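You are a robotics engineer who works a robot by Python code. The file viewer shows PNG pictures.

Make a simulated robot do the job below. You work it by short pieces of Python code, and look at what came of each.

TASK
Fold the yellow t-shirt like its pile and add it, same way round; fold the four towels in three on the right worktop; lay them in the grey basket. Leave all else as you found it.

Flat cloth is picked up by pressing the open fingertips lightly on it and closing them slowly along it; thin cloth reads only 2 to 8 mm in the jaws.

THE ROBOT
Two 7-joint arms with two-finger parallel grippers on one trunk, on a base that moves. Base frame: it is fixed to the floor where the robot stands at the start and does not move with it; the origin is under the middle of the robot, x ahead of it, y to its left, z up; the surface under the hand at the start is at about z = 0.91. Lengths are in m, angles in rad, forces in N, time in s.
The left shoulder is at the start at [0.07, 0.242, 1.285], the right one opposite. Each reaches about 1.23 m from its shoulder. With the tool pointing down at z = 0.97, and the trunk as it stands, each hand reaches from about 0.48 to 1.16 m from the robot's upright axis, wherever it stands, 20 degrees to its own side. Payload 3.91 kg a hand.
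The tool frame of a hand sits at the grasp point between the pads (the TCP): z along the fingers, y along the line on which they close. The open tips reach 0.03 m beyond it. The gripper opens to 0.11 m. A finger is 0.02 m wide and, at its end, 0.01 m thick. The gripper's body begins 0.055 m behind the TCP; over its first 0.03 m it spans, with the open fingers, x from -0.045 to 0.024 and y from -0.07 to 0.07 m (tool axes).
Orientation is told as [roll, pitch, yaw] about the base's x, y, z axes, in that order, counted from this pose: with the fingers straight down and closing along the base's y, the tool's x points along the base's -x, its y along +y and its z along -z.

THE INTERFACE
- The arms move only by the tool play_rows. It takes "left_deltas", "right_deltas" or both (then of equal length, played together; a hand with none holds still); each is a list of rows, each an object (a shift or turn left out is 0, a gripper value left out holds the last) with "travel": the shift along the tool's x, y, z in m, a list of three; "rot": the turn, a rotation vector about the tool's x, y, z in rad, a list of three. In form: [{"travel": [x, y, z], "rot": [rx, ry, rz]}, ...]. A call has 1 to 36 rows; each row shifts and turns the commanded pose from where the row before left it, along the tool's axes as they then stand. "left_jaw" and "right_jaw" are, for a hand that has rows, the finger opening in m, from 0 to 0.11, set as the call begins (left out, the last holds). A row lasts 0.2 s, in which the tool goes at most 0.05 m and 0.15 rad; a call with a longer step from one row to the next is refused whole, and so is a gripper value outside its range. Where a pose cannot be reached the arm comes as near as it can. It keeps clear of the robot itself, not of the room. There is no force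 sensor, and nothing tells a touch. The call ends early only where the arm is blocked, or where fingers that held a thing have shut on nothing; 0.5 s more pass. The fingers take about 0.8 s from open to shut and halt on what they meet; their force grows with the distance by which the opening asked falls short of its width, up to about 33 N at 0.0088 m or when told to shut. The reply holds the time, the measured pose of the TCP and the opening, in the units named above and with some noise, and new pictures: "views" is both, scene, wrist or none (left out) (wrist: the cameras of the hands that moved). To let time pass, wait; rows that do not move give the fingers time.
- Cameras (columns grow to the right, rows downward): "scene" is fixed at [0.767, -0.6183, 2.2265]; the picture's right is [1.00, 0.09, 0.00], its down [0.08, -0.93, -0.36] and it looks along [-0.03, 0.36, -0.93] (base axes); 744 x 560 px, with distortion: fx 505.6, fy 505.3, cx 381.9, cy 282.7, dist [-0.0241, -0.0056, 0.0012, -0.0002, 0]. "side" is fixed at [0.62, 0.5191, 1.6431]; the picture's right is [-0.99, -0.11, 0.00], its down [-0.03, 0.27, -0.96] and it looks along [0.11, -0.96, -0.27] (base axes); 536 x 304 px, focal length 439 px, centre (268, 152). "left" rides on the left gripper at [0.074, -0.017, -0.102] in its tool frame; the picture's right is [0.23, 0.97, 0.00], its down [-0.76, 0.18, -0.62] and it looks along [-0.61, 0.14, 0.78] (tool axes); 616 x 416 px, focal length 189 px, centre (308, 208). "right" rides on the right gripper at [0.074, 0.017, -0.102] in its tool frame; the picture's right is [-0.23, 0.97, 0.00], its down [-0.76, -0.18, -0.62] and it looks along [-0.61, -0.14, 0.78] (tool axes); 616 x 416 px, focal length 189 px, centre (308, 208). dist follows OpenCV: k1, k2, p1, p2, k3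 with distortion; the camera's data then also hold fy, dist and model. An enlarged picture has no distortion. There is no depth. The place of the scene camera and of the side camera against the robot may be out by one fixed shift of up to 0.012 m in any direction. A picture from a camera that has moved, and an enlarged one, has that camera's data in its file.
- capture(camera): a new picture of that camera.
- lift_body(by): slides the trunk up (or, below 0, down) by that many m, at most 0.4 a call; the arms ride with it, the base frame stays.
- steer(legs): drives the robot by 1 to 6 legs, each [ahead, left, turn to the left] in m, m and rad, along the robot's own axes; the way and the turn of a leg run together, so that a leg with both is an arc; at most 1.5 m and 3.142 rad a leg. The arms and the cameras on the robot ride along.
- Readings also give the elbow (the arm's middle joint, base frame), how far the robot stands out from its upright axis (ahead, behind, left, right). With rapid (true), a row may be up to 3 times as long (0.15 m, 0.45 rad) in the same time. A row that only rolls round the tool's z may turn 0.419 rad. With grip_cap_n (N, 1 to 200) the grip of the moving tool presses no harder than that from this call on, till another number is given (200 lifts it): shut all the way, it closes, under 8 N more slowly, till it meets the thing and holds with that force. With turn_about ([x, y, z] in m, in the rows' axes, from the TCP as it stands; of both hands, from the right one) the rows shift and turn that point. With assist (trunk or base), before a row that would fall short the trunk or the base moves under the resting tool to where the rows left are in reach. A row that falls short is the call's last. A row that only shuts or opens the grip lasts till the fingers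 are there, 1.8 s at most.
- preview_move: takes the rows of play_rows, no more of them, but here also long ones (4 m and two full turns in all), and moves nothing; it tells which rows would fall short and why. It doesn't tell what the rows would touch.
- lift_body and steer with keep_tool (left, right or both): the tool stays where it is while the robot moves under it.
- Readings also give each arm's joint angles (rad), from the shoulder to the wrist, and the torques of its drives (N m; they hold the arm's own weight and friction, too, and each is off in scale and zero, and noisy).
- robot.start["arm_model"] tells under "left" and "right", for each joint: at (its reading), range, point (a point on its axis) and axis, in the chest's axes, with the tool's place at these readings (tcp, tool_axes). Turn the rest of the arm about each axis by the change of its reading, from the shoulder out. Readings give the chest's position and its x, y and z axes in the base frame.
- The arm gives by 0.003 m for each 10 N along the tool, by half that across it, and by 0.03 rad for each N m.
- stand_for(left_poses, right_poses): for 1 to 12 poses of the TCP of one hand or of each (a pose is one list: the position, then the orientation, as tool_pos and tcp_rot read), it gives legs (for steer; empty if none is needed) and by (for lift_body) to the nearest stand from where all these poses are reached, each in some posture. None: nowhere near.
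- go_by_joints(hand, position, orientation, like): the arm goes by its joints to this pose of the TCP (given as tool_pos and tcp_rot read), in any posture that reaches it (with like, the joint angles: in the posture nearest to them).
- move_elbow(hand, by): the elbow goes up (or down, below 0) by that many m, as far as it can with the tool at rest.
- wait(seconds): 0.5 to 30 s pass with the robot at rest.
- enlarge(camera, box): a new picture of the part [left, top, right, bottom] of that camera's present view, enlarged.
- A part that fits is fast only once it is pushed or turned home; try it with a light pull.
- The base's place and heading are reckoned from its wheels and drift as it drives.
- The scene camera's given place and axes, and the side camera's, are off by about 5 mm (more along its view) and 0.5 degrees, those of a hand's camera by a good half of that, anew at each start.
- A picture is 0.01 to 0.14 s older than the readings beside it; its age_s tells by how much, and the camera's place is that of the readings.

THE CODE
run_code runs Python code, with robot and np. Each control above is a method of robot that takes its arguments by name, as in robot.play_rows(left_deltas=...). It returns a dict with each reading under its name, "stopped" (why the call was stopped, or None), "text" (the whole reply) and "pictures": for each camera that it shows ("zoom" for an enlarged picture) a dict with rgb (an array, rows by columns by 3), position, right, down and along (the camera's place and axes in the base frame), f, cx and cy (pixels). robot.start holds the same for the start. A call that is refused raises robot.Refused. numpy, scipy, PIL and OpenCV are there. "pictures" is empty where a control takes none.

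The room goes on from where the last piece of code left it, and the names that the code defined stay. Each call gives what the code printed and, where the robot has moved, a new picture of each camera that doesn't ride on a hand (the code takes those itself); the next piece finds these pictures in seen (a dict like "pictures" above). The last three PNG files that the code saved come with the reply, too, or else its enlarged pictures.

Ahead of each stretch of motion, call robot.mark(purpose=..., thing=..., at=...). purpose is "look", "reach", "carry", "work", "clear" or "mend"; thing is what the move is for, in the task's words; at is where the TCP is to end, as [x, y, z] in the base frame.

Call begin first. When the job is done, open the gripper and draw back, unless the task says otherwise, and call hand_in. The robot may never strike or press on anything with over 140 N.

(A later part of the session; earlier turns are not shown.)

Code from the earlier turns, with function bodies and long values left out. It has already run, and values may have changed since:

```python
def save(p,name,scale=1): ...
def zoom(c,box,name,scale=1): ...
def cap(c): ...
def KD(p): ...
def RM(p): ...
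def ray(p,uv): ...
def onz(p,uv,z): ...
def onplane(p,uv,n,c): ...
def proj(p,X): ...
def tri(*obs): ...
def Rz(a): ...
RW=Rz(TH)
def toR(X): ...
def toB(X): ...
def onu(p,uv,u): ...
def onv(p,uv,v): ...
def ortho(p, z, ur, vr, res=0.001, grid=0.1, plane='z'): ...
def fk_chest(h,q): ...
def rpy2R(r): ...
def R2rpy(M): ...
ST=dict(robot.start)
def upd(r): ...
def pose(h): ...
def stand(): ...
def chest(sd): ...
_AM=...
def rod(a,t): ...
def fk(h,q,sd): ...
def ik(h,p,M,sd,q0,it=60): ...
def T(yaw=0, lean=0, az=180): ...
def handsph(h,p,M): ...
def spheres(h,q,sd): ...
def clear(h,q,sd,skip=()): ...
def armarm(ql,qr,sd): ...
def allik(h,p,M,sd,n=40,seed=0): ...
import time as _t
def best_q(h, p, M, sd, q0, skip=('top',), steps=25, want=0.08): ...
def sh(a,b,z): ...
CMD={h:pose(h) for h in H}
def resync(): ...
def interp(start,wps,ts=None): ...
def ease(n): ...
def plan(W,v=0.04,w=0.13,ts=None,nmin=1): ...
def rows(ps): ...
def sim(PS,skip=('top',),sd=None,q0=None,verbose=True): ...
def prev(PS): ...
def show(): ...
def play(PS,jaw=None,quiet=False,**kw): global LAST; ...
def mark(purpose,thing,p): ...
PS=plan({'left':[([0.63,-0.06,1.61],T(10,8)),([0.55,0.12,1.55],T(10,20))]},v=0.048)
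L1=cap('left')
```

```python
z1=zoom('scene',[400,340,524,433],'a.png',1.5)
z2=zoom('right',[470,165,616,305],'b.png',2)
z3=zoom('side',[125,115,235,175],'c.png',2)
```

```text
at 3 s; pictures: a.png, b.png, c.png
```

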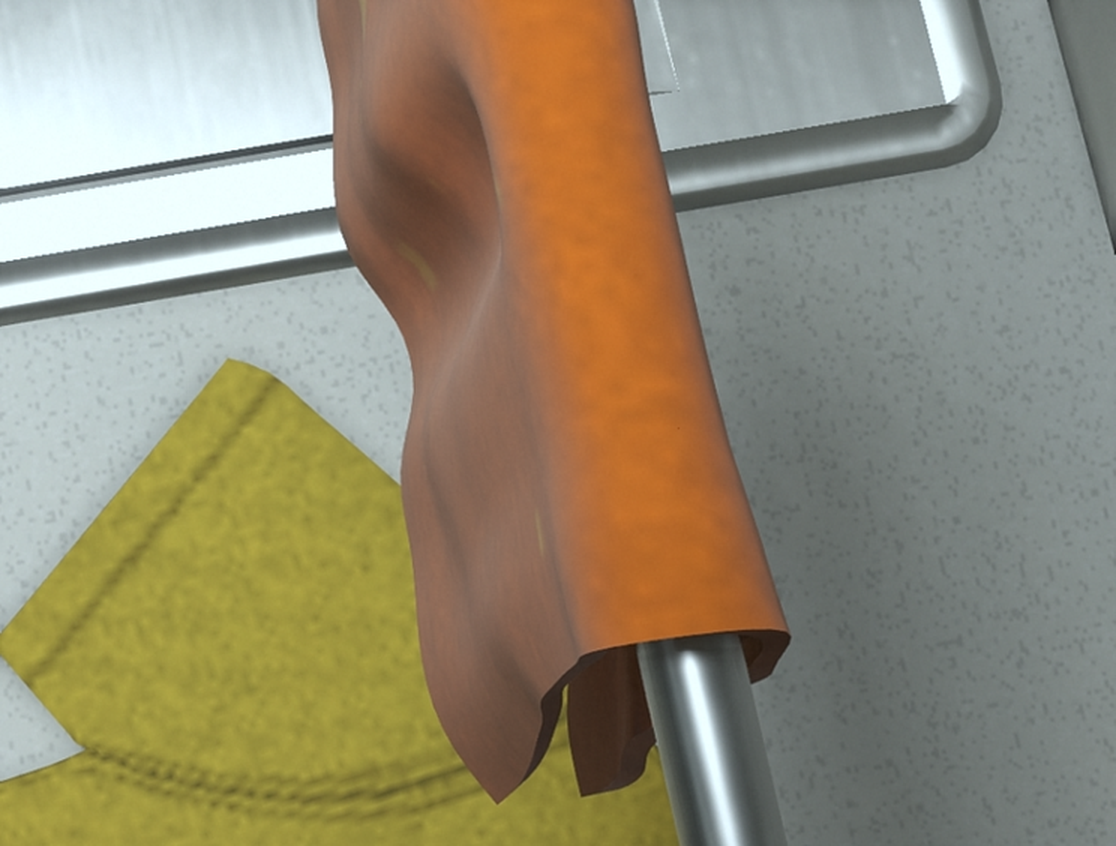

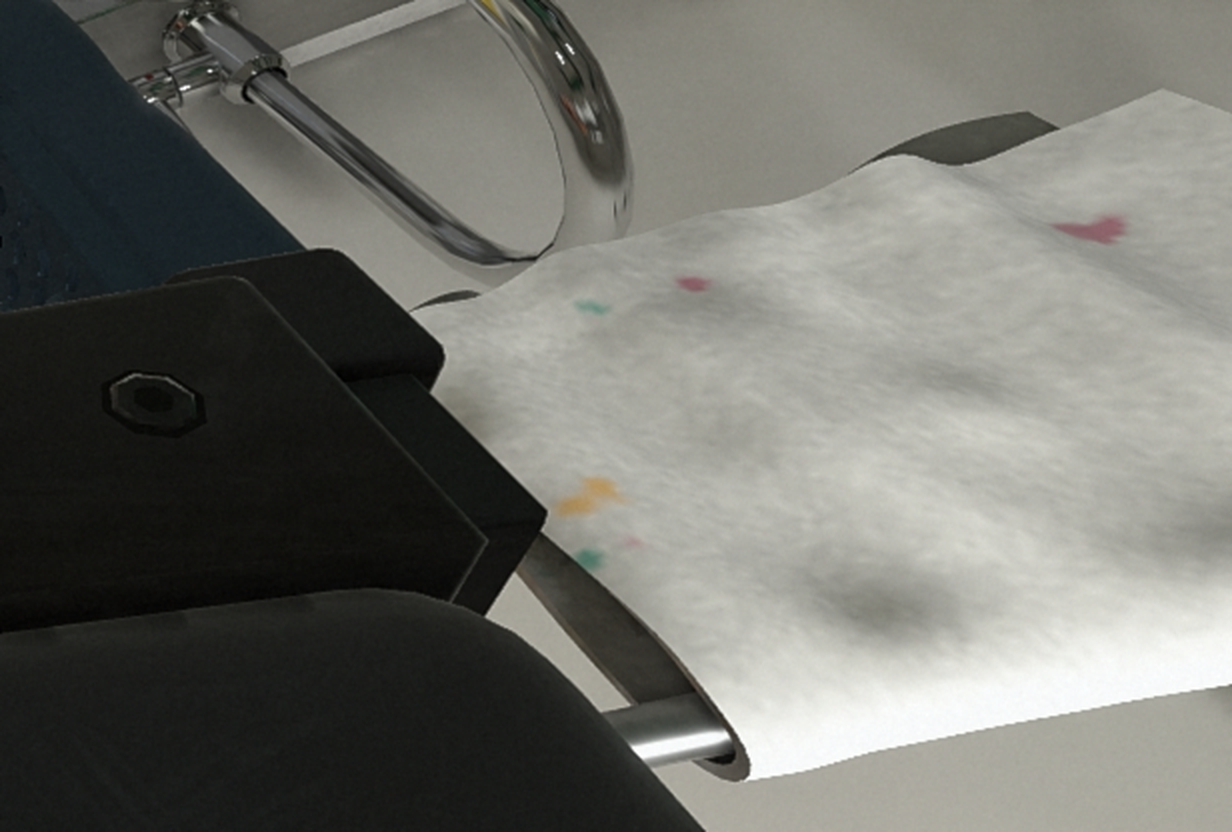

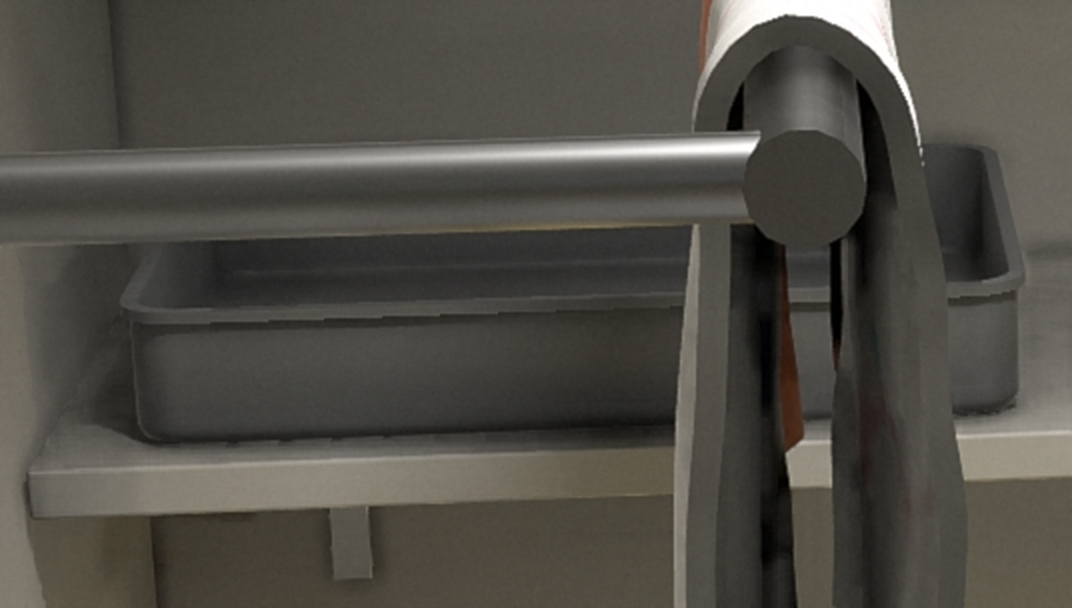

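```python
z1=zoom('side',[285,118,375,185],'a.png',2)
z2=zoom('right',[60,160,163,230],'b.png',2)
z3=zoom('side',[165,235,255,304],'c.png',2)
```

```text
at 3 s; pictures: a.png, b.png, c.png
```

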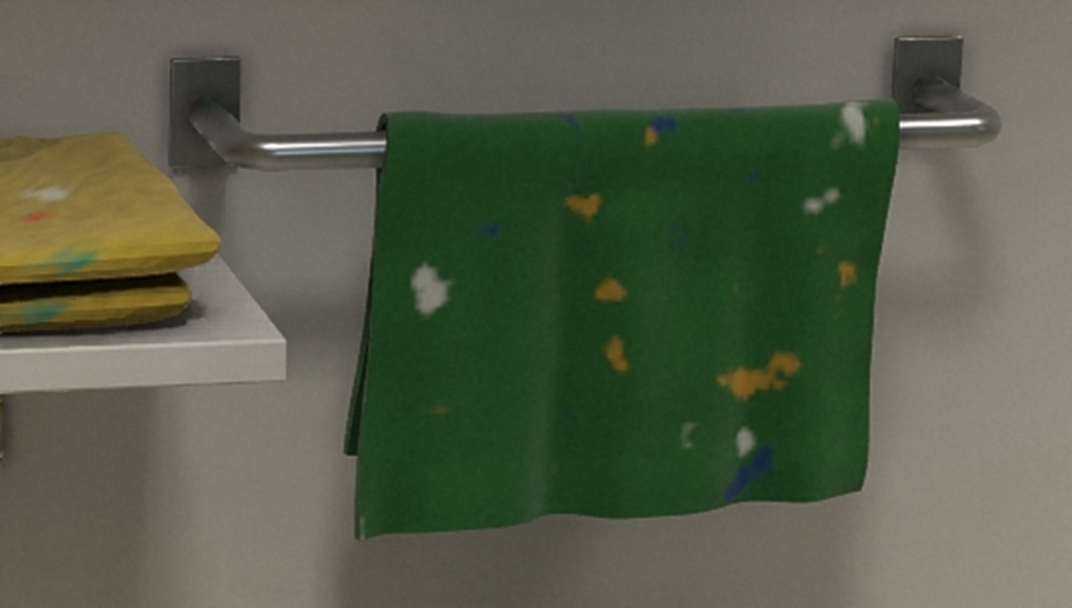

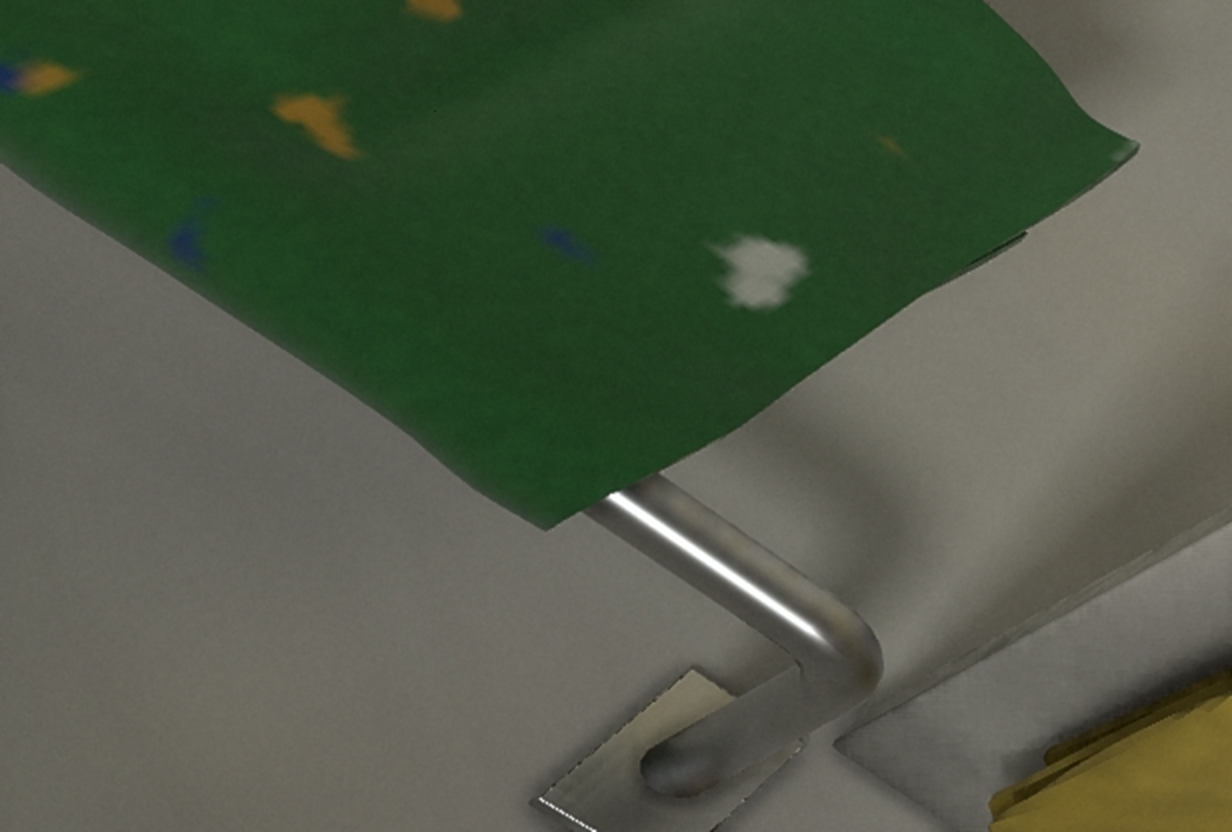

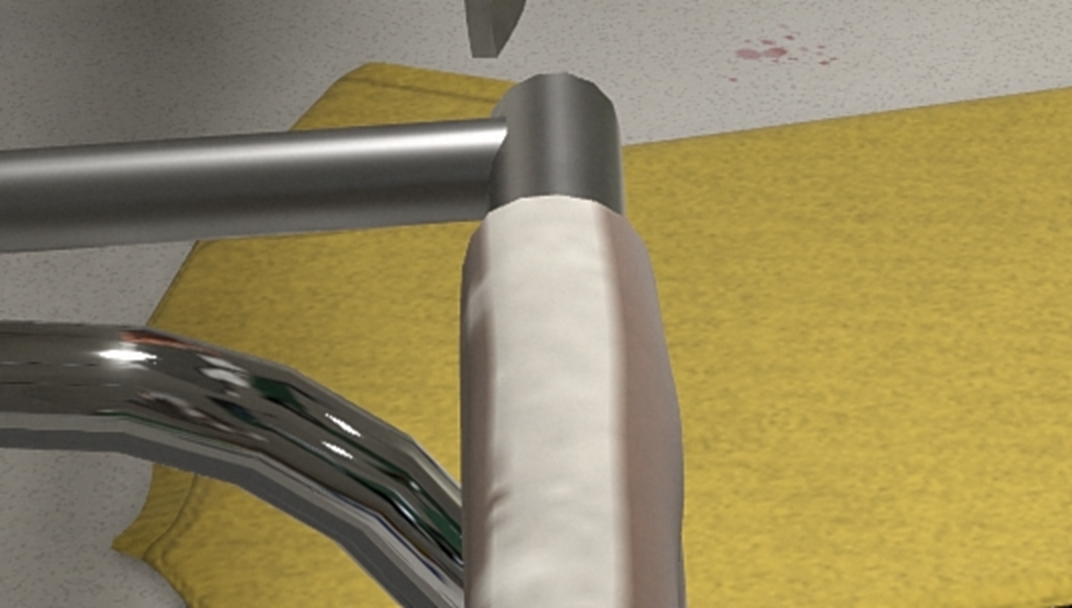

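```python
sd=stand()
pr=np.array([0.43,-0.55,1.46]);Mr=T(-25,35,150)
q,e=ik('right',pr,Mr,sd,[2.2,1.1,-1.7,2.1,1.7,-1.6,1.1]); print(q,e,fk('right',q,sd)[2][3])
def gbj(h,p,M,like):
    r=upd(robot.go_by_joints(hand=h,position=[float(x) for x in toB(p)],orientation=[float(x) for x in R2rpy(RW@M)],like=[float(x) for x in like]))
    CMD[h]=(np.array(p),M) if not r['stopped'] else pose(h); show(); return r
mark('reach','yellow t-shirt',pr)
try:
    r=gbj('right',pr,Mr,q); print(r['text'])
except robot.Refused as ex: print('refused',ex)
```

```text
[ 2.3788  1.3515 -1.6488  2.2452  1.5862 -1.7599  1.0214] 6.731256734047054e-07 [-0.0071 -0.7851  1.3938]
refused it found no way there; nothing moved
at 3 s; pictures: scene, side
```

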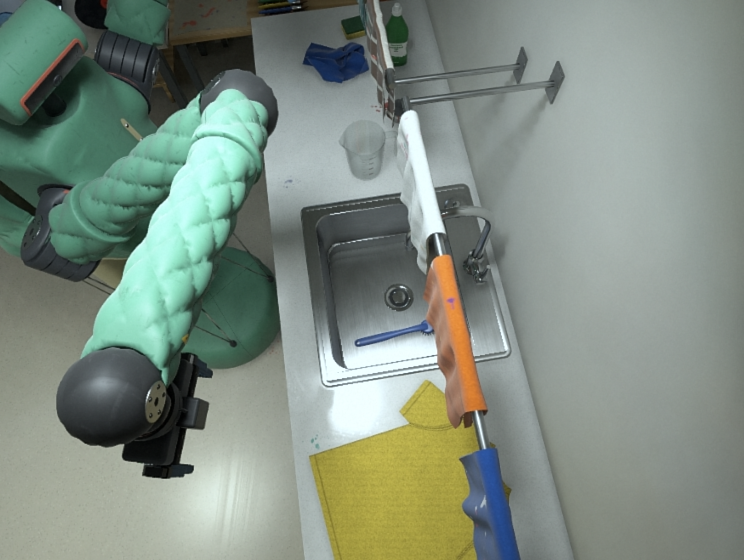

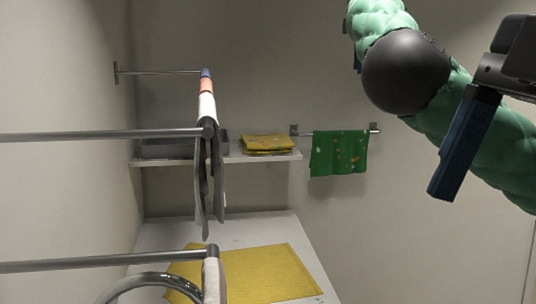

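```python
sd=stand(); SD1=np.array([-0.03,-0.45,np.radians(-28),1.284])
q0=np.array(ST['right_joint angles']); p0=fk('right',q0,sd)[0]
def dev(h,q0,q1,sd):
    tr=np.array([fk(h,q0+(q1-q0)*s,sd)[0] for s in np.linspace(0,1,11)])
    a,b=tr[0],tr[-1]; t=np.clip((tr-a)@(b-a)/((b-a)@(b-a)),0,1); d=np.linalg.norm(tr-(a+t[:,None]*(b-a)),axis=1)
    return d.max(),min(a[2],b[2])-tr[:,2].min(),tr
rng=np.random.default_rng(1); res=[]
t0=_t.time()
for i in range(700):
    p=np.array([rng.uniform(0.35,0.6),rng.uniform(-0.65,-0.15),rng.uniform(1.1,1.65)]); lean=rng.uniform(0,80); yw=rng.uniform(-45,10)
    M=T(yw,lean,180+yw)
    q,e=ik('right',p,M,sd,[rng.uniform(0.8,2.2),rng.uniform(0.2,0.9),rng.uniform(-2.2,-0.2),1.9,rng.uniform(0.3,1.6),-1.0,0.5],25)
    if e>1e-3 or q[5]>-0.2: continue
    d,dip,tr=dev('right',q0,q,sd); res.append((d,dip,p,lean,yw,q,tr[:,0].max()))
res.sort(key=lambda r:r[0]); print(_t.time()-t0,len(res))
for r in res[:25]: print(round(r[0],2),round(r[1],2),r[2].round(2),int(r[3]),int(r[4]),r[5].round(2),round(r[6],2),fk('right',r[5],SD1)[0].round(2))
```

```text
3.838681936264038 521
0.35 0.0 [ 0.43 -0.56  1.11] 18 -38 [ 0.3   1.16 -0.11  2.38  1.11 -1.88  1.17] 0.54 [ 0.26 -1.1   1.11]
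0.35 0.0 [ 0.57 -0.49  1.11] 66 -41 [ 0.58  0.93 -0.67  2.39  0.01 -1.75  1.23] 0.65 [ 0.41 -1.06  1.11]
0.35 0.0 [ 0.57 -0.5   1.14] 62 9 [ 0.37  1.26 -0.35  2.32  0.86 -0.8   0.58] 0.61 [ 0.41 -1.07  1.14]
0.36 0.0 [ 0.58 -0.57  1.34] 76 -10 [ 0.57  1.   -0.07  2.32  0.68 -1.25  0.65] 0.58 [ 0.4  -1.13  1.34]
0.37 0.0 [ 0.59 -0.53  1.17] 59 -7 [ 0.55  1.17 -0.43  2.32  0.68 -1.16  0.83] 0.63 [ 0.42 -1.1   1.17]
0.38 0.0 [ 0.57 -0.63  1.27] 51 -26 [ 0.68  1.09 -0.23  2.2   0.79 -1.6   0.8 ] 0.6 [ 0.38 -1.2   1.27]
0.38 0.0 [ 0.52 -0.61  1.29] 52 6 [ 0.37  1.16  0.15  2.22  1.3  -1.33  0.26] 0.53 [ 0.34 -1.17  1.29]
0.38 0.0 [ 0.54 -0.57  1.17] 56 -14 [ 0.36  1.35 -0.27  2.37  0.71 -1.13  0.95] 0.58 [ 0.36 -1.13  1.17]
0.38 0.0 [ 0.6  -0.59  1.11] 64 -27 [ 0.62  1.24 -0.7   2.27  0.3  -1.22  1.23] 0.67 [ 0.41 -1.16  1.11]
0.39 0.0 [ 0.49 -0.59  1.1 ] 9 3 [ 0.6   1.28 -0.45  2.16  1.39 -1.69  0.4 ] 0.6 [ 0.3  -1.14  1.1 ]
0.4 0.0 [ 0.37 -0.64  1.25] 36 -42 [ 0.12  1.18  0.43  2.43  1.06 -1.96  1.  ] 0.42 [ 0.18 -1.16  1.25]
0.41 0.0 [ 0.55 -0.64  1.12] 41 -13 [ 0.65  1.44 -0.63  2.19  1.02 -1.1   0.78] 0.63 [ 0.35 -1.2   1.12]
0.42 0.0 [ 0.35 -0.58  1.26] 30 -20 [ 0.1   1.21  0.51  2.48  1.36 -1.9   0.8 ] 0.4 [ 0.18 -1.1   1.26]
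0.42 0.0 [ 0.52 -0.31  1.11] 25 2 [ 0.86  0.82 -0.77  2.44  1.01 -1.83  0.95] 0.6 [ 0.41 -0.87  1.11]
0.42 0.0 [ 0.45 -0.61  1.41] 62 7 [ 0.35  1.19  0.44  2.26  1.46 -1.37  0.26] 0.45 [ 0.26 -1.15  1.41]
0.42 0.0 [ 0.58 -0.65  1.12] 4 2 [ 0.98  1.17 -0.78  1.88  1.4  -1.77  0.3 ] 0.7 [ 0.38 -1.22  1.12]
0.43 0.0 [ 0.58 -0.4   1.38] 59 4 [ 1.05  0.84 -0.4   2.34  1.   -1.64  0.69] 0.58 [ 0.44 -0.97  1.38]
0.43 0.0 [ 0.51 -0.62  1.24] 53 -24 [ 0.5   1.49 -0.29  2.36  0.88 -1.25  1.05] 0.55 [ 0.32 -1.17  1.24]
0.43 0.0 [ 0.4  -0.63  1.19] 2 -43 [ 0.6   1.5  -0.36  2.2   1.62 -1.78  1.17] 0.53 [ 0.22 -1.16  1.19]
0.44 0.0 [ 0.54 -0.62  1.36] 50 5 [ 0.82  1.35 -0.29  2.13  1.43 -1.27  0.35] 0.55 [ 0.36 -1.17  1.36]
0.44 0.0 [ 0.48 -0.65  1.17] 22 -42 [ 0.8   1.4  -0.59  2.19  1.23 -1.66  1.16] 0.59 [ 0.29 -1.19  1.17]
0.44 0.0 [ 0.5  -0.52  1.12] 8 -34 [ 0.94  1.19 -0.79  2.23  1.35 -1.8   1.24] 0.62 [ 0.34 -1.07  1.12]
0.44 0.0 [ 0.58 -0.64  1.26] 16 -19 [ 1.06  1.12 -0.6   1.95  1.32 -1.9   0.71] 0.65 [ 0.38 -1.2   1.26]
0.45 0.0 [ 0.37 -0.54  1.45] 58 3 [ 0.55  1.23  0.43  2.4   1.53 -1.6   0.52] 0.37 [ 0.21 -1.07  1.45]
0.45 0.0 [ 0.5  -0.63  1.33] 55 -19 [ 0.6   1.53 -0.23  2.31  1.07 -1.22  0.9 ] 0.52 [ 0.31 -1.18  1.32]
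at 3 s; pictures: none, as the robot has not moved
```

```python
from scipy.optimize import minimize
pr=np.array([0.50,-0.52,1.47]);Mr=T(-28,35,150)
qf,e=ik('right',pr,Mr,sd,[1.9,1.1,-1.3,2.1,1.5,-1.6,1.1]); print(qf,e,fk('right',qf,SD1)[0],fk('right',qf,SD1)[2][3])
def cost(qm,qa=q0,qb=None):
    qb=qf if qb is None else qb
    c=0
    for a,b in((qa,qm),(qm,qb)):
        d,dip,tr=dev('right',a,b,sd); c+=20*max(0,d-0.14)+20*max(0,dip-0.02)+np.linalg.norm(np.diff(tr,axis=0),axis=1).sum()+20*max(0,tr[:,0].max()-0.58)+0.08*np.linalg.norm(a-b)
    return c
rg=_AM['right']['rg']; out=[]
for k in range(6):
    x0=(q0+qf)/2+np.r_[-0.9,0,0,0,0,0,0]+rng.normal(0,0.3,7)
    r=minimize(cost,np.clip(x0,rg[:,0]+0.2,rg[:,1]-0.2),method='SLSQP',bounds=list(zip(rg[:,0]+0.15,rg[:,1]-0.15)),options=dict(maxiter=60))
    p,M,pts,_=fk('right',r.x,sd); print(round(r.fun,2),r.x.round(2),p.round(2),M[:,2].round(2),pts[3].round(2),np.round(dev('right',q0,r.x,sd)[:2],2),np.round(dev('right',r.x,qf,sd)[:2],2)); out.append((r.fun,r.x))
```

```text
[ 2.0105  1.1946 -1.2949  2.156   1.4995 -1.8337  1.1269] 4.486851233462013e-05 [ 0.3362 -1.0708  1.4696] [-0.1191 -1.2284  1.3913]
2.37 [ 2.28 -0.07  0.18  0.59  0.58  1.18  1.54] [ 0.44 -0.47  2.23] [-0.69 -0.5   0.53] [ 0.4  -0.32  1.66] [0.14 0.  ] [0.14 0.  ]
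1.95 [ 0.65 -0.11  0.12  2.36  1.29 -1.05  1.27] [ 0.55 -0.27  1.47] [0.5  0.64 0.58] [ 0.37 -0.29  0.88] [0.14 0.  ] [0.14 0.01]
1.93 [ 0.73 -0.2   0.27  2.34  1.58 -1.34  1.29] [ 0.5  -0.28  1.48] [0.29 0.8  0.53] [ 0.41 -0.25  0.91] [0.14 0.  ] [0.14 0.  ]
2.38 [ 1.05 -0.25 -0.75  2.36  2.27  1.5   1.37] [ 0.51 -0.06  1.58] [ 0.78 -0.31  0.55] [ 0.5  -0.22  1.05] [0.15 0.  ] [0.14 0.02]
1.97 [ 0.55 -0.16  0.2   2.25  1.83 -1.28  1.38] [ 0.53 -0.27  1.39] [0.16 0.81 0.57] [ 0.34 -0.25  0.85] [0.14 0.  ] [0.14 0.  ]
2.08 [ 0.85 -0.25  0.38  2.36  1.76 -1.55  1.41] [ 0.44 -0.29  1.49] [0.11 0.89 0.44] [ 0.45 -0.24  0.96] [0.15 0.  ] [0.14 0.  ]
at 3 s; pictures: none, as the robot has not moved
```

```python
LIFT=0.16
sd=stand()+np.array([0,0,0,LIFT]); SD1=np.array([-0.03,-0.45,np.radians(-28),1.284+LIFT])
pr=np.array([0.55,-0.50,1.44]);Mr=T(-28,38,150)
qf,e=ik('right',pr,Mr,sd,[1.2,0.9,-0.9,2.1,1.3,-1.7,1.1]); print(qf,e,fk('right',qf,SD1)[0],fk('right',qf,SD1)[2][3])
def cost(qm):
    c=0
    for a,b in((q0,qm),(qm,qf)):
        d,dip,tr=dev('right',a,b,sd); c+=20*max(0,d-0.15)+20*max(0,dip-0.02)+np.linalg.norm(np.diff(tr,axis=0),axis=1).sum()+0.08*np.linalg.norm(a-b)
        for s in(0.33,0.66,1): c+=20*max(0,0.08-min(clear('right',a+(b-a)*s,sd).values()))
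    return c
out=[]
for x0 in [np.array([0.73,-0.2,0.27,2.34,1.58,-1.34,1.29]),np.array([1.0,0.1,0.2,2.1,1.0,0,1.3]),np.array([1.2,0.1,0.4,1.9,1.0,0.5,1.3])]:
    r=minimize(cost,x0,method='SLSQP',bounds=list(zip(rg[:,0]+0.15,rg[:,1]-0.15)),options=dict(maxiter=40))
    p,M,pts,_=fk('right',r.x,sd); print(round(r.fun,2),r.x.round(2),p.round(2),M[:,2].round(2),pts[3].round(2),np.round(dev('right',q0,r.x,sd)[:2],2),np.round(dev('right',r.x,qf,sd)[:2],2)); out.append((r.fun,r.x))
qm=min(out,key=lambda x:x[0])[1]
for a,b in((q0,qm),(qm,qf)):
    for s in np.linspace(0,1,6):
        q=a+(b-a)*s; c=clear('right',q,sd); k=min(c,key=c.get); p,M,pts,_=fk('right',q,sd); print(p.round(2),pts[3].round(2),k,round(c[k],3),round(armarm(ST['left_joint angles'],q,sd),3))
```

```text
[ 1.2736  1.1382 -0.8759  2.3027  1.0866 -1.7944  1.183 ] 8.334582108771165e-07 [ 0.3895 -1.0631  1.4396] [-0.0772 -1.2386  1.3919]
1.69 [ 0.69 -0.19  0.46  2.25  1.39 -1.18  1.3 ] [ 0.57 -0.43  1.6 ] [0.58 0.48 0.66] [ 0.39 -0.26  1.05] [0.15 0.  ] [0.15 0.  ]
1.73 [ 0.8  -0.05  0.08  2.07  0.01 -0.19  1.29] [ 0.66 -0.46  1.73] [ 0.42 -0.2   0.89] [ 0.42 -0.33  1.09] [0.14 0.  ] [0.15 0.  ]
1.71 [ 0.76 -0.13  0.14  2.11 -0.56  0.26  1.23] [ 0.57 -0.43  1.73] [ 0.06 -0.07  1.  ] [ 0.41 -0.29  1.08] [0.13 0.01] [0.15 0.  ]
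[ 0.37 -0.69  1.74] [ 0.46 -0.24  1.75] white 0.26 0.233
[ 0.33 -0.8   1.69] [ 0.53 -0.27  1.62] white 0.129 0.29
[ 0.32 -0.84  1.73] [ 0.56 -0.28  1.47] white 0.081 0.336
[ 0.39 -0.77  1.78] [ 0.54 -0.29  1.32] white 0.099 0.337
[ 0.5  -0.62  1.75] [ 0.48 -0.28  1.17] white 0.17 0.338
[ 0.57 -0.43  1.6 ] [ 0.39 -0.26  1.05] top 0.08 0.339
[ 0.57 -0.43  1.6 ] [ 0.39 -0.26  1.05] top 0.08 0.339
[ 0.57 -0.34  1.65] [ 0.4  -0.41  1.1 ] top 0.125 0.345
[ 0.58 -0.28  1.63] [ 0.39 -0.54  1.16] white 0.133 0.345
[ 0.6  -0.3   1.57] [ 0.33 -0.65  1.24] white 0.126 0.345
[ 0.59 -0.37  1.5 ] [ 0.25 -0.73  1.32] white 0.12 0.345
[ 0.55 -0.5   1.44] [ 0.14 -0.78  1.39] white 0.126 0.345
at 3 s; pictures: none, as the robot has not moved
```

```python
pr=np.array([0.56,-0.46,1.44]);Mr=T(-30,50,148)
qf,e=ik('right',pr,Mr,sd,[0.8,0.7,-0.45,2.3,0.8,-1.8,1.1]); print(qf,e,fk('right',qf,SD1)[0],fk('right',qf,SD1)[2][3],dev('right',qm,qf,sd)[:2])
qm=np.array([0.75,-0.15,0.46,2.22,1.30,-1.1,1.3])
print(dev('right',q0,qm,sd)[:2],dev('right',qm,qf,sd)[:2])
mark('reach','yellow t-shirt',pr)
upd(robot.lift_body(by=LIFT)); resync(); show()
p,M,_,_=fk('right',qm,stand())
try:
    r=gbj('right',p,M,qm)
    R1=cap('right'); save(R1,'a.png',2)
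    r=gbj('right',pr,Mr,qf)
    R2=cap('right'); save(R2,'b.png',2)
except robot.Refused as ex: print('refused',ex)
```

```text
[ 1.1168  0.9916 -0.7407  2.3849  0.7714 -1.9135  1.1945] 9.612056537069145e-06 [ 0.4086 -1.0266  1.4396] [-0.0161 -1.2257  1.3284] (np.float64(0.13552593659244416), np.float64(0.0))
(np.float64(0.15541070179816485), np.float64(0.0)) (np.float64(0.15164170100770577), np.float64(0.0))
  left [0.5495 0.1228 1.7098] d [0. 0. 0.] rot err 0.000 w 0.11 q [ 2.72  0.97 -1.86  2.13 -1.04  1.74 -1.62] elb [0.38 0.59 1.75]
  right [ 0.3683 -0.6915  1.738 ] d [0. 0. 0.] rot err 0.000 w 0.11 q [ 2.18 -0.3   1.3   1.7   0.91  1.89  1.55] elb [ 0.45 -0.23  1.75]
  stand [-0.0019 -0.0027 -0.2513  1.4447] t 6.0 stopped None
refused it found no way there; nothing moved
at 6 s; pictures: scene, side
```

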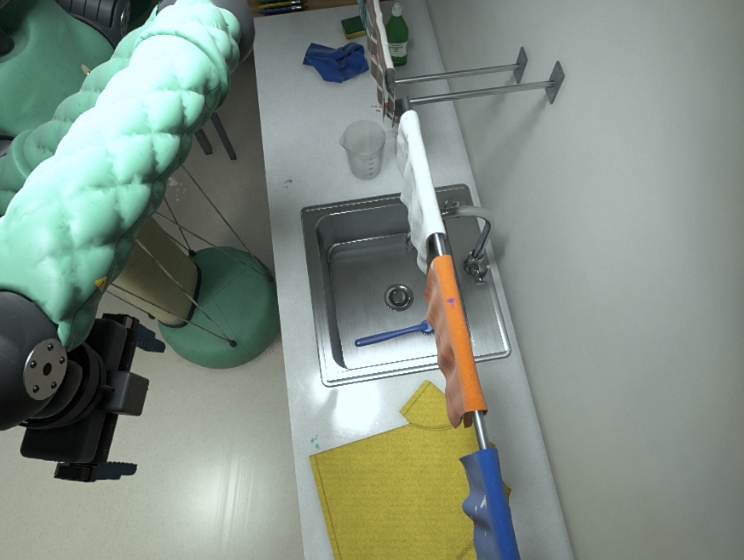

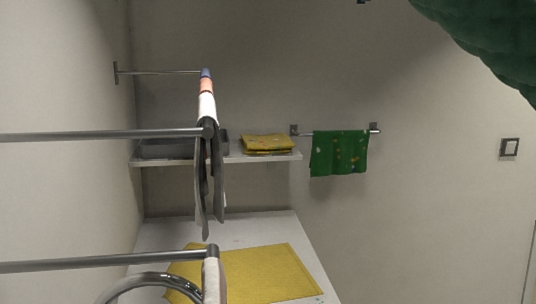

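```python
sd=stand()
for W in [[(pr,Mr)], [([0.50,-0.62,1.62],T(-25,70,150)),(pr,Mr)], [([0.50,-0.62,1.55],T(-25,90,150))], [([0.52,-0.55,1.25],T(-25,30,150))]]:
    PS=plan({'right':W},v=0.048,w=0.14); sim(PS); prev(PS)
def dev2(h,q0,q1,sd):
    ss=np.linspace(0,1,11); tr=np.array([fk(h,q0+(q1-q0)*s,sd)[0] for s in ss])
    a,b=tr[0],tr[-1]; return np.linalg.norm(tr-(a+ss[:,None]*(b-a)),axis=1).max()
print(dev2('right',q0,qm,sd),dev2('right',qm,qf,sd))
```

```text
sim right n 11 err 0.143 [ 0.69 -0.35  0.21  2.39  2.56  1.87  2.74] elb [ 0.4  -0.17  1.07] [('white', (0.081, 6)), ('jug', (0.116, 9)), ('rail', (0.123, 6))]
 arms 0.213
 preview: right hand would fall short: row 3, 4, 5, 6, 7, 8, 9, 10, 11 (row 3: the arm would meet the robot's body; short by 0.011 m and 0.017 rad; another posture of the arm reaches the last pose; with assist the robot looks for a place from which the rows are in reach)
 sim right n 17 err 0.018 [ 0.75 -0.37  0.24  2.39  2.51  1.97  2.68] elb [ 0.42 -0.17  1.1 ] [('white', (0.082, 9)), ('jug', (0.103, 17)), ('rail', (0.104, 8))]
 arms 0.197
 preview: right hand would fall short: row 5, 7, 9, 11, 12, 13, 14, 15, 16, 17 (row 5: the arm would meet the robot's body; short by 0.021 m and 0.14 rad; another posture of the arm reaches the last pose; with assist the robot looks for a place from which the rows are in reach)
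 sim right n 13 err 0.084 [ 1.1  -0.38  0.6   2.41  2.67  1.65  2.31] elb [ 0.51 -0.2   1.24] [('white', (0.082, 8)), ('rail', (0.105, 8)), ('brkL', (0.116, 8))]
 arms 0.205
 preview: right hand would fall short: row 4, 7, 10, 11, 12, 13 (row 4: the arm would meet the robot's body; short by 0.02 m and 0.122 rad; another posture of the arm reaches the last pose; with assist the robot looks for a place from which the rows are in reach)
 sim right n 13 err 0.091 [ 0.58 -0.36  0.54  2.31  2.63  1.95  2.46] elb [ 0.35 -0.16  1.03] [('white', (0.08, 7)), ('rail', (0.103, 6)), ('brkL', (0.114, 6))]
 arms 0.203
 preview: right hand would fall short: row 6, 7, 8, 9, 10, 11, 12, 13 (row 6: the arm would meet the robot's body; short by 0.042 m and 0.052 rad; another posture of the arm reaches the last pose; with assist the robot looks for a place from which the rows are in reach)
0.29506697008797356 0.167688963333408
at 6 s; pictures: scene, side
```

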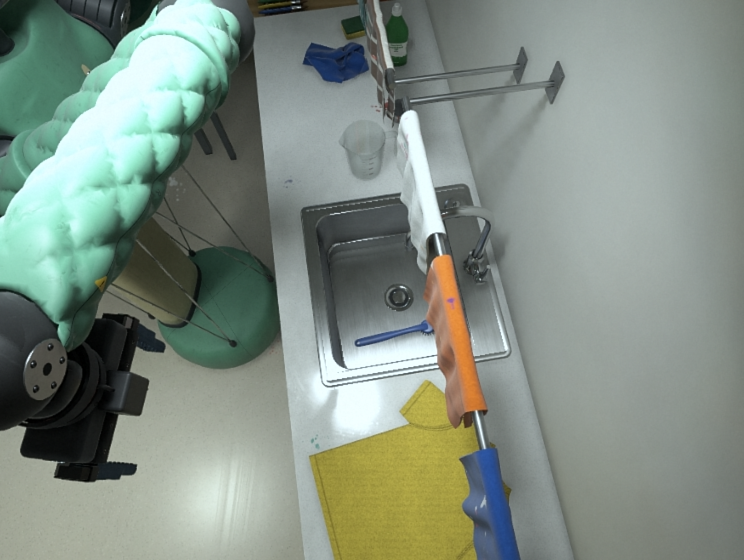

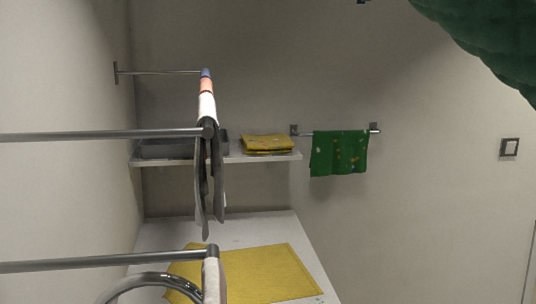

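```python
def seg_cost(a,b,sd,h='right',lim=0.165):
    d,dip,tr=dev(h,a,b,sd); ss=np.linspace(0,1,11); d2=np.linalg.norm(tr-(tr[0]+ss[:,None]*(tr[-1]-tr[0])),axis=1).max()
    c=20*max(0,d2-lim)+20*max(0,dip-0.02)+np.linalg.norm(np.diff(tr,axis=0),axis=1).sum()+0.08*np.linalg.norm(a-b)
    for s in(0.33,0.66,1): c+=20*max(0,0.08-min(clear(h,a+(b-a)*s,sd).values()))
    return c
def cost(qm): return seg_cost(q0,qm,sd)+seg_cost(qm,qf,sd)
bnd=list(zip(rg[:,0]+0.15,rg[:,1]-0.15)); bnd[1]=(0.3,2.0); bnd[3]=(0.5,2.3)
out=[]
for x0 in [np.array([0.8,0.4,0.4,2.2,1.4,-0.8,1.3]),np.array([1.0,0.4,0.2,2.1,1.0,0,1.3]),np.array([1.2,0.4,0.6,1.9,1.0,0.8,1.3]),np.array([0.9,0.4,0.6,2.1,0,0.8,1.3])]:
    r=minimize(cost,x0,method='SLSQP',bounds=bnd,options=dict(maxiter=40))
    p,M,pts,_=fk('right',r.x,sd); print(round(r.fun,2),r.x.round(2),p.round(2),M[:,2].round(2),pts[3].round(2),round(dev2('right',q0,r.x,sd),2),round(dev2('right',r.x,qf,sd),2)); out.append((r.fun,r.x))
qm=min(out,key=lambda x:x[0])[1]
for a,b in((q0,qm),(qm,qf)):
    for s in np.linspace(0,1,6):
        q=a+(b-a)*s; c=clear('right',q,sd); k=min(c,key=c.get); p,M,pts,_=fk('right',q,sd); print(p.round(2),pts[3].round(2),k,round(c[k],3),round(armarm(ST['left_joint angles'],q,sd),3))
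```

```text
3.25 [ 2.    0.3   0.48  0.67  2.07 -0.65  1.33] [ 0.58 -0.83  2.25] [ 0.06 -0.01  1.  ] [ 0.41 -0.54  1.69] 0.22 0.17
4.41 [1.21 0.3  0.35 1.37 0.23 0.89 1.32] [ 0.54 -0.82  1.85] [-0.48 -0.12  0.87] [ 0.45 -0.54  1.29] 0.18 0.28
3.25 [ 2.01  0.3   0.48  0.67  2.06 -0.65  1.37] [ 0.58 -0.83  2.25] [ 0.06 -0.01  1.  ] [ 0.41 -0.54  1.69] 0.22 0.17
4.38 [1.09 0.3  0.35 1.51 0.34 1.11 1.38] [ 0.48 -0.78  1.78] [-0.66 -0.03  0.75] [ 0.43 -0.54  1.23] 0.17 0.3
[ 0.37 -0.69  1.74] [ 0.46 -0.24  1.75] white 0.261 0.233
[ 0.37 -0.84  1.86] [ 0.46 -0.3   1.75] white 0.257 0.297
[ 0.39 -0.92  2.04] [ 0.46 -0.36  1.74] white 0.255 0.345
[ 0.44 -0.92  2.19] [ 0.45 -0.43  1.72] white 0.255 0.345
[ 0.51 -0.88  2.27] [ 0.43 -0.48  1.71] orange 0.259 0.345
[ 0.58 -0.83  2.25] [ 0.41 -0.54  1.69] orange 0.268 0.345
[ 0.58 -0.83  2.25] [ 0.41 -0.54  1.69] orange 0.268 0.345
[ 0.53 -0.76  2.2 ] [ 0.4 -0.6  1.6] orange 0.241 0.345
[ 0.58 -0.64  2.08] [ 0.38 -0.65  1.52] orange 0.256 0.345
[ 0.65 -0.55  1.89] [ 0.33 -0.69  1.44] orange 0.271 0.345
[ 0.65 -0.49  1.65] [ 0.27 -0.73  1.37] orange 0.166 0.345
[ 0.56 -0.46  1.44] [ 0.19 -0.75  1.33] white 0.126 0.345
at 6 s; pictures: none, as the robot has not moved
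```

```python
def fin_cost(q):
    p,M,pts,_=fk('right',q,SD1); c=0
    c+=20*(np.maximum(np.array([0.2,-1.15,1.08])-p,0).sum()+np.maximum(p-np.array([0.5,-0.7,1.7]),0).sum())
    c+=20*max(0,0.08-min(clear('right',q,SD1).values()))
    c+=5*max(0,M[2,2]-0.0)
    return c
for nseg in(1,2):
  for br in(1,-1):
    bf=list(zip(rg[:,0]+0.15,rg[:,1]-0.15)); bf[1]=(0.35,2.0); bf[2]=(-2.3,-0.1); bf[3]=(0.5,2.35); bf[5]=(0.3,1.85) if br>0 else(-1.85,-0.3)
    bm=list(zip(rg[:,0]+0.15,rg[:,1]-0.15)); bm[1]=(0.05,2.0); bm[3]=(0.5,2.35)
    best=None
    for k in range(3):
        xf=np.array([0.7,0.6,-0.3,2.1,-0.7*br,1.3*br,1.0])+rng.normal(0,0.25,7)
        if nseg==1: f=lambda x:seg_cost(q0,x,sd,lim=0.18)+fin_cost(x); x0=xf;b=bf
        else: f=lambda x:seg_cost(q0,x[:7],sd,lim=0.18)+seg_cost(x[:7],x[7:],sd,lim=0.18)+fin_cost(x[7:]); x0=np.r_[np.array([0.8,0.2,0.6,1.8,0.5,1.3,1.3])+rng.normal(0,0.2,7),xf];b=bm+bf
        x0=np.clip(x0,[i[0] for i in b],[i[1] for i in b])
        r=minimize(f,x0,method='SLSQP',bounds=b,options=dict(maxiter=40))
        if best is None or r.fun<best.fun: best=r
    print(nseg,br,round(best.fun,2)); qa=q0
    for q in best.x.reshape(-1,7):
        p,M,pts,_=fk('right',q,sd); print('   ',q.round(2),p.round(2),M[:,2].round(2),M[:,0].round(2),pts[3].round(2),round(dev2('right',qa,q,sd),2)); qa=q
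```

```text
1 1 0.61
    [ 1.08  0.37 -0.1   1.87  0.39  1.85  1.31] [ 0.4  -0.48  1.7 ] [-0.99  0.14 -0.01] [0.14 0.99 0.08] [ 0.42 -0.55  1.24] 0.18
1 -1 4.36
    [-0.4   0.35 -0.1   2.35 -0.67 -0.51  1.68] [ 0.47 -0.42  1.08] [ 0.95 -0.32  0.  ] [ 0.23  0.67 -0.71] [-0.19 -0.39  0.96] 0.33
2 1 0.49
    [1.2  0.05 0.25 1.87 0.53 1.86 1.2 ] [ 0.36 -0.56  1.71] [-0.95 -0.08 -0.31] [-0.24  0.8   0.54] [ 0.51 -0.42  1.28] 0.1
    [ 1.05  0.5  -0.1   1.91  0.45  1.85  1.13] [ 0.37 -0.51  1.7 ] [-0.98  0.18  0.  ] [0.18 0.96 0.21] [ 0.37 -0.61  1.24] 0.01
2 -1 1.19
    [0.86 0.21 0.1  1.94 1.12 1.41 1.44] [ 0.45 -0.65  1.65] [-0.71 -0.61  0.35] [-0.49  0.79  0.38] [ 0.4  -0.47  1.12] 0.14
    [ 0.78  1.05 -0.1   2.13  1.11 -0.88  0.83] [ 0.61 -0.57  1.64] [ 0.98  0.18 -0.  ] [-0.09  0.46 -0.88] [ 0.11 -0.76  1.28] 0.16
at 6 s; pictures: none, as the robot has not moved
```

```python
def fin_cost(q):
    p,M,pts,_=fk('right',q,SD1); c=0
    c+=20*(np.maximum(np.array([0.2,-1.10,1.40])-p,0).sum()+np.maximum(p-np.array([0.5,-0.7,1.7]),0).sum())
    c+=20*max(0,0.08-min(clear('right',q,SD1).values()))
    c+=1.5*max(0,M[2,2]+0.35)
    return c
bm[1]=(0.2,2.0)
x0=np.r_[0.86,0.21,0.1,1.94,1.12,1.41,1.44,0.78,1.05,-0.1,2.13,1.11,-0.88,0.83]
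r=minimize(lambda x:seg_cost(q0,x[:7],sd,lim=0.17)+seg_cost(x[:7],x[7:],sd,lim=0.17)+fin_cost(x[7:]),x0,method='SLSQP',bounds=bm+bf,options=dict(maxiter=60))
qa=q0; QS=r.x.reshape(-1,7); ok=True
for q in QS:
    p,M,pts,_=fk('right',q,sd); d=dev2('right',qa,q,sd); cl=min(min(clear('right',qa+(q-qa)*s,sd).values()) for s in np.linspace(0,1,12))
    print('   ',q.round(2),p.round(2),M[:,2].round(2),M[:,0].round(2),pts[3].round(2),round(d,2),round(cl,3)); qa=q; ok&=(d<0.19 and cl>0.06)
print(fk('right',QS[1],SD1)[0],fk('right',QS[1],SD1)[2][3],ok)
if ok:
    mark('reach','yellow t-shirt',fk('right',QS[1],sd)[0])
    try:
        for i,q in enumerate(QS):
            p,M,_,_=fk('right',q,sd); gbj('right',p,M,q); RR=cap('right'); save(RR,'ab'[i]+'.png',2)
    except robot.Refused as ex: print('refused',ex)
```

```text
[0.88 0.2  0.02 1.97 1.37 1.29 1.26] [ 0.5  -0.64  1.68] [-0.45 -0.78  0.43] [-0.6   0.62  0.5 ] [ 0.4  -0.47  1.13] 0.16 0.081
    [ 0.54  1.18 -0.1   2.13  1.76 -0.95  1.31] [ 0.57 -0.53  1.48] [ 0.76  0.55 -0.35] [-0.6   0.8  -0.03] [ 0.02 -0.77  1.29] 0.15 0.081
[ 0.403  -1.1     1.4811] [-0.1849 -1.2045  1.2847] True
refused it found no way there; nothing moved
at 6 s; pictures: scene, side
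```

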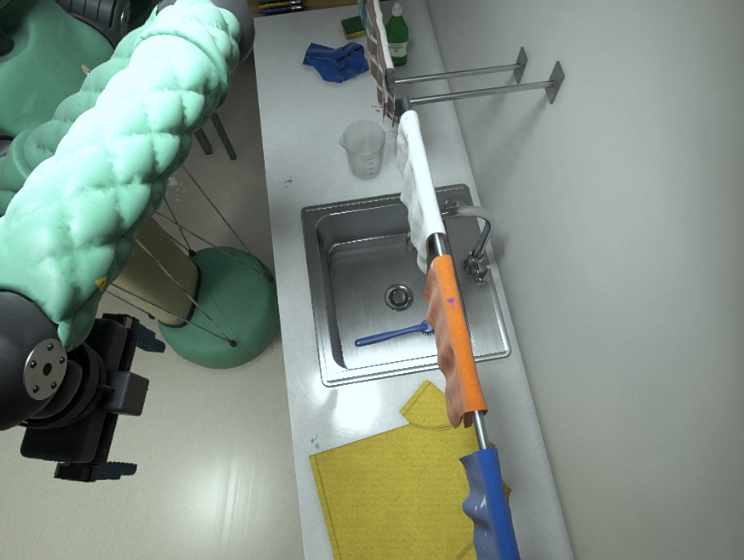

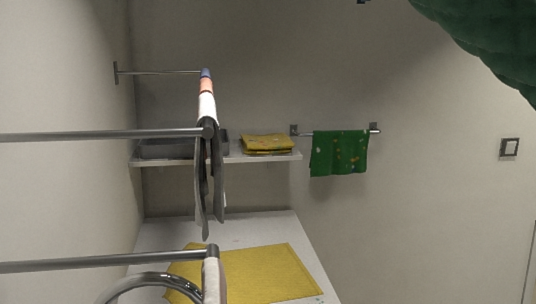

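```python
q=np.array([1.45,0.05,0.6,1.85,1.15,1.5,1.4])
p,M,pts,_=fk('right',q,sd); print(p,M[:,2],pts[3],dev2('right',q0,q,sd),dev('right',q0,q,sd)[:2])
print(robot.stand_for(right_poses=[[float(x) for x in np.r_[toB(p),R2rpy(RW@M)]]]))
print(min(min(clear('right',q0+(q-q0)*s,sd).values()) for s in np.linspace(0,1,12)))
try:
    r=gbj('right',p,M,q); print(r['text'])
except robot.Refused as ex: print('refused',ex)
```

```text
[ 0.2698 -0.7872  1.7303] [-0.6727 -0.5557 -0.4885] [ 0.5261 -0.4349  1.407 ] 0.05802285868139848 (np.float64(0.03256561105911906), np.float64(0.029874813333609973))
{'stopped': None, 'text': 'legs: []\nby: 0.0', 'legs': [], 'by': 0.0, 'pictures': {}}
0.10057753083316628
refused it found no way there; nothing moved
at 6 s; pictures: scene, side
```

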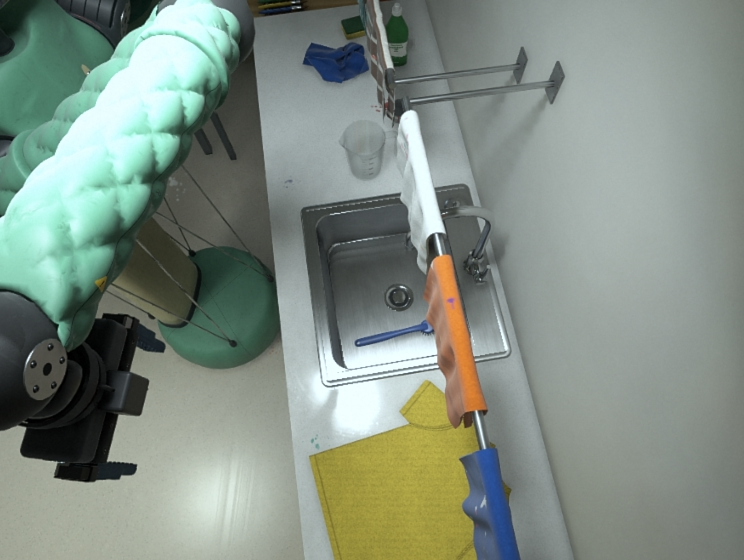

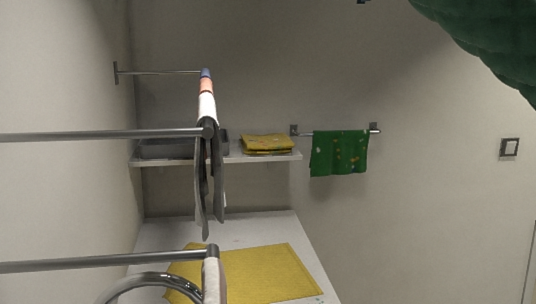

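```python
for qm in [np.array([1.0,0.15,0.5,1.8,1.3,0.5,1.3]),np.array([0.9,0.15,0.5,1.9,1.5,-0.3,1.3]),np.array([0.7,0.2,0.5,1.9,1.6,-0.5,1.3]),np.array([0.7,0.2,0.5,1.8,2.0,0.9,1.3])]:
    p,M,pts,_=fk('right',qm,sd); print(p.round(2),M[:,2].round(2),pts[3].round(2))
    mid=fk('right',(q0+qm)/2,sd)
    PS=plan({'right':[(0.5*(mid[0]+0.5*(p+CMD['right'][0])),mid[1]),(p,M)]},v=0.048,w=0.14); q=sim(PS); prev(PS); print(dev2('right',q['right'],QS[1],sd))
```

```text
[ 0.47 -0.85  1.73] [-0.28 -0.7   0.66] [ 0.44 -0.47  1.18]
 sim right n 19 err 0.000 [ 1.14 -0.06  0.71  1.8   0.75  0.26  1.68] elb [ 0.51 -0.37  1.24] [('white', (0.08, 12)), ('rail', (0.103, 10)), ('orange', (0.112, 15))]
 arms 0.230
 preview: every row is in reach
0.1999662340304396
[ 0.56 -0.74  1.74] [ 0.3  -0.21  0.93] [ 0.41 -0.46  1.14]
 sim right n 25 err 0.000 [0.78 0.42 0.3  1.9  1.08 0.02 1.92] elb [ 0.32 -0.57  1.12] [('white', (0.08, 12)), ('rail', (0.102, 11)), ('brkL', (0.115, 11))]
 arms 0.230
 preview: every row is in reach
0.08013437419304355
[ 0.6  -0.73  1.62] [ 0.56 -0.06  0.83] [ 0.34 -0.47  1.06]
 sim right n 27 err 0.000 [0.5  0.76 0.11 1.9  1.11 0.19 2.17] elb [ 0.13 -0.67  1.12] [('orange', (0.072, 27)), ('white', (0.08, 11)), ('rail', (0.092, 27))]
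 arms 0.230
 preview: every row is in reach
0.05595183744852849
[ 0.52 -0.93  1.47] [-0.06 -0.98  0.18] [ 0.34 -0.47  1.06]
 sim right n 16 err 0.000 [ 1.2  -0.27  1.15  1.8   1.92  0.2   0.77] elb [ 0.53 -0.27  1.26] [('white', (0.08, 10)), ('rail', (0.102, 8)), ('blue', (0.105, 16))]
 arms 0.230
 preview: every row is in reach
0.36312166233968923
at 6 s; pictures: scene, side
```

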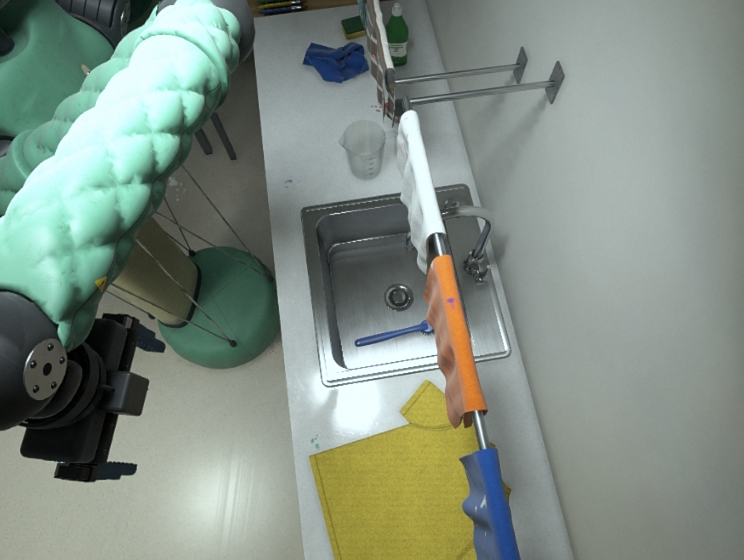

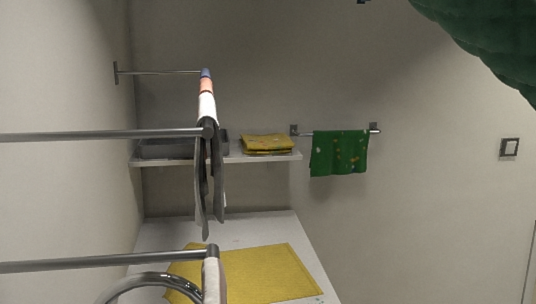

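```python
qm=np.array([0.9,0.15,0.5,1.9,1.5,-0.3,1.3]); p,M,pts,_=fk('right',qm,sd); mid=fk('right',(q0+qm)/2,sd)
mark('reach','yellow t-shirt',fk('right',QS[1],sd)[0])
PS=plan({'right':[(0.5*(mid[0]+0.5*(p+CMD['right'][0])),mid[1])]},v=0.048,w=0.145); play(PS)
R1=cap('right'); save(R1,'a.png',2)
PS=plan({'right':[(p,M)]},v=0.048,w=0.145); q=sim(PS); prev(PS)
```

```text
left [0.5487 0.1231 1.7105] d [-0.8  0.3  0.7] rot err 0.000 w 0.11 q [ 2.72  0.97 -1.86  2.12 -1.03  1.75 -1.62] elb [0.38 0.59 1.74]
  right [ 0.3837 -0.8074  1.7384] d [-0.1  0.9  0.1] rot err 0.004 w 0.11 q [ 1.44 -0.17  0.73  1.83  1.14  0.98  1.49] elb [ 0.54 -0.32  1.4 ]
  stand [-0.0019 -0.0027 -0.2513  1.4417] t 9.0 stopped None
 sim right n 14 err 0.000 [0.79 0.42 0.29 1.9  1.38 0.02 1.63] elb [ 0.32 -0.57  1.12] [('white', (0.086, 0)), ('orange', (0.12, 2)), ('rail', (0.125, 0))]
 arms 0.341
 preview: every row is in reach
at 9 s; pictures: scene, side, a.png
```

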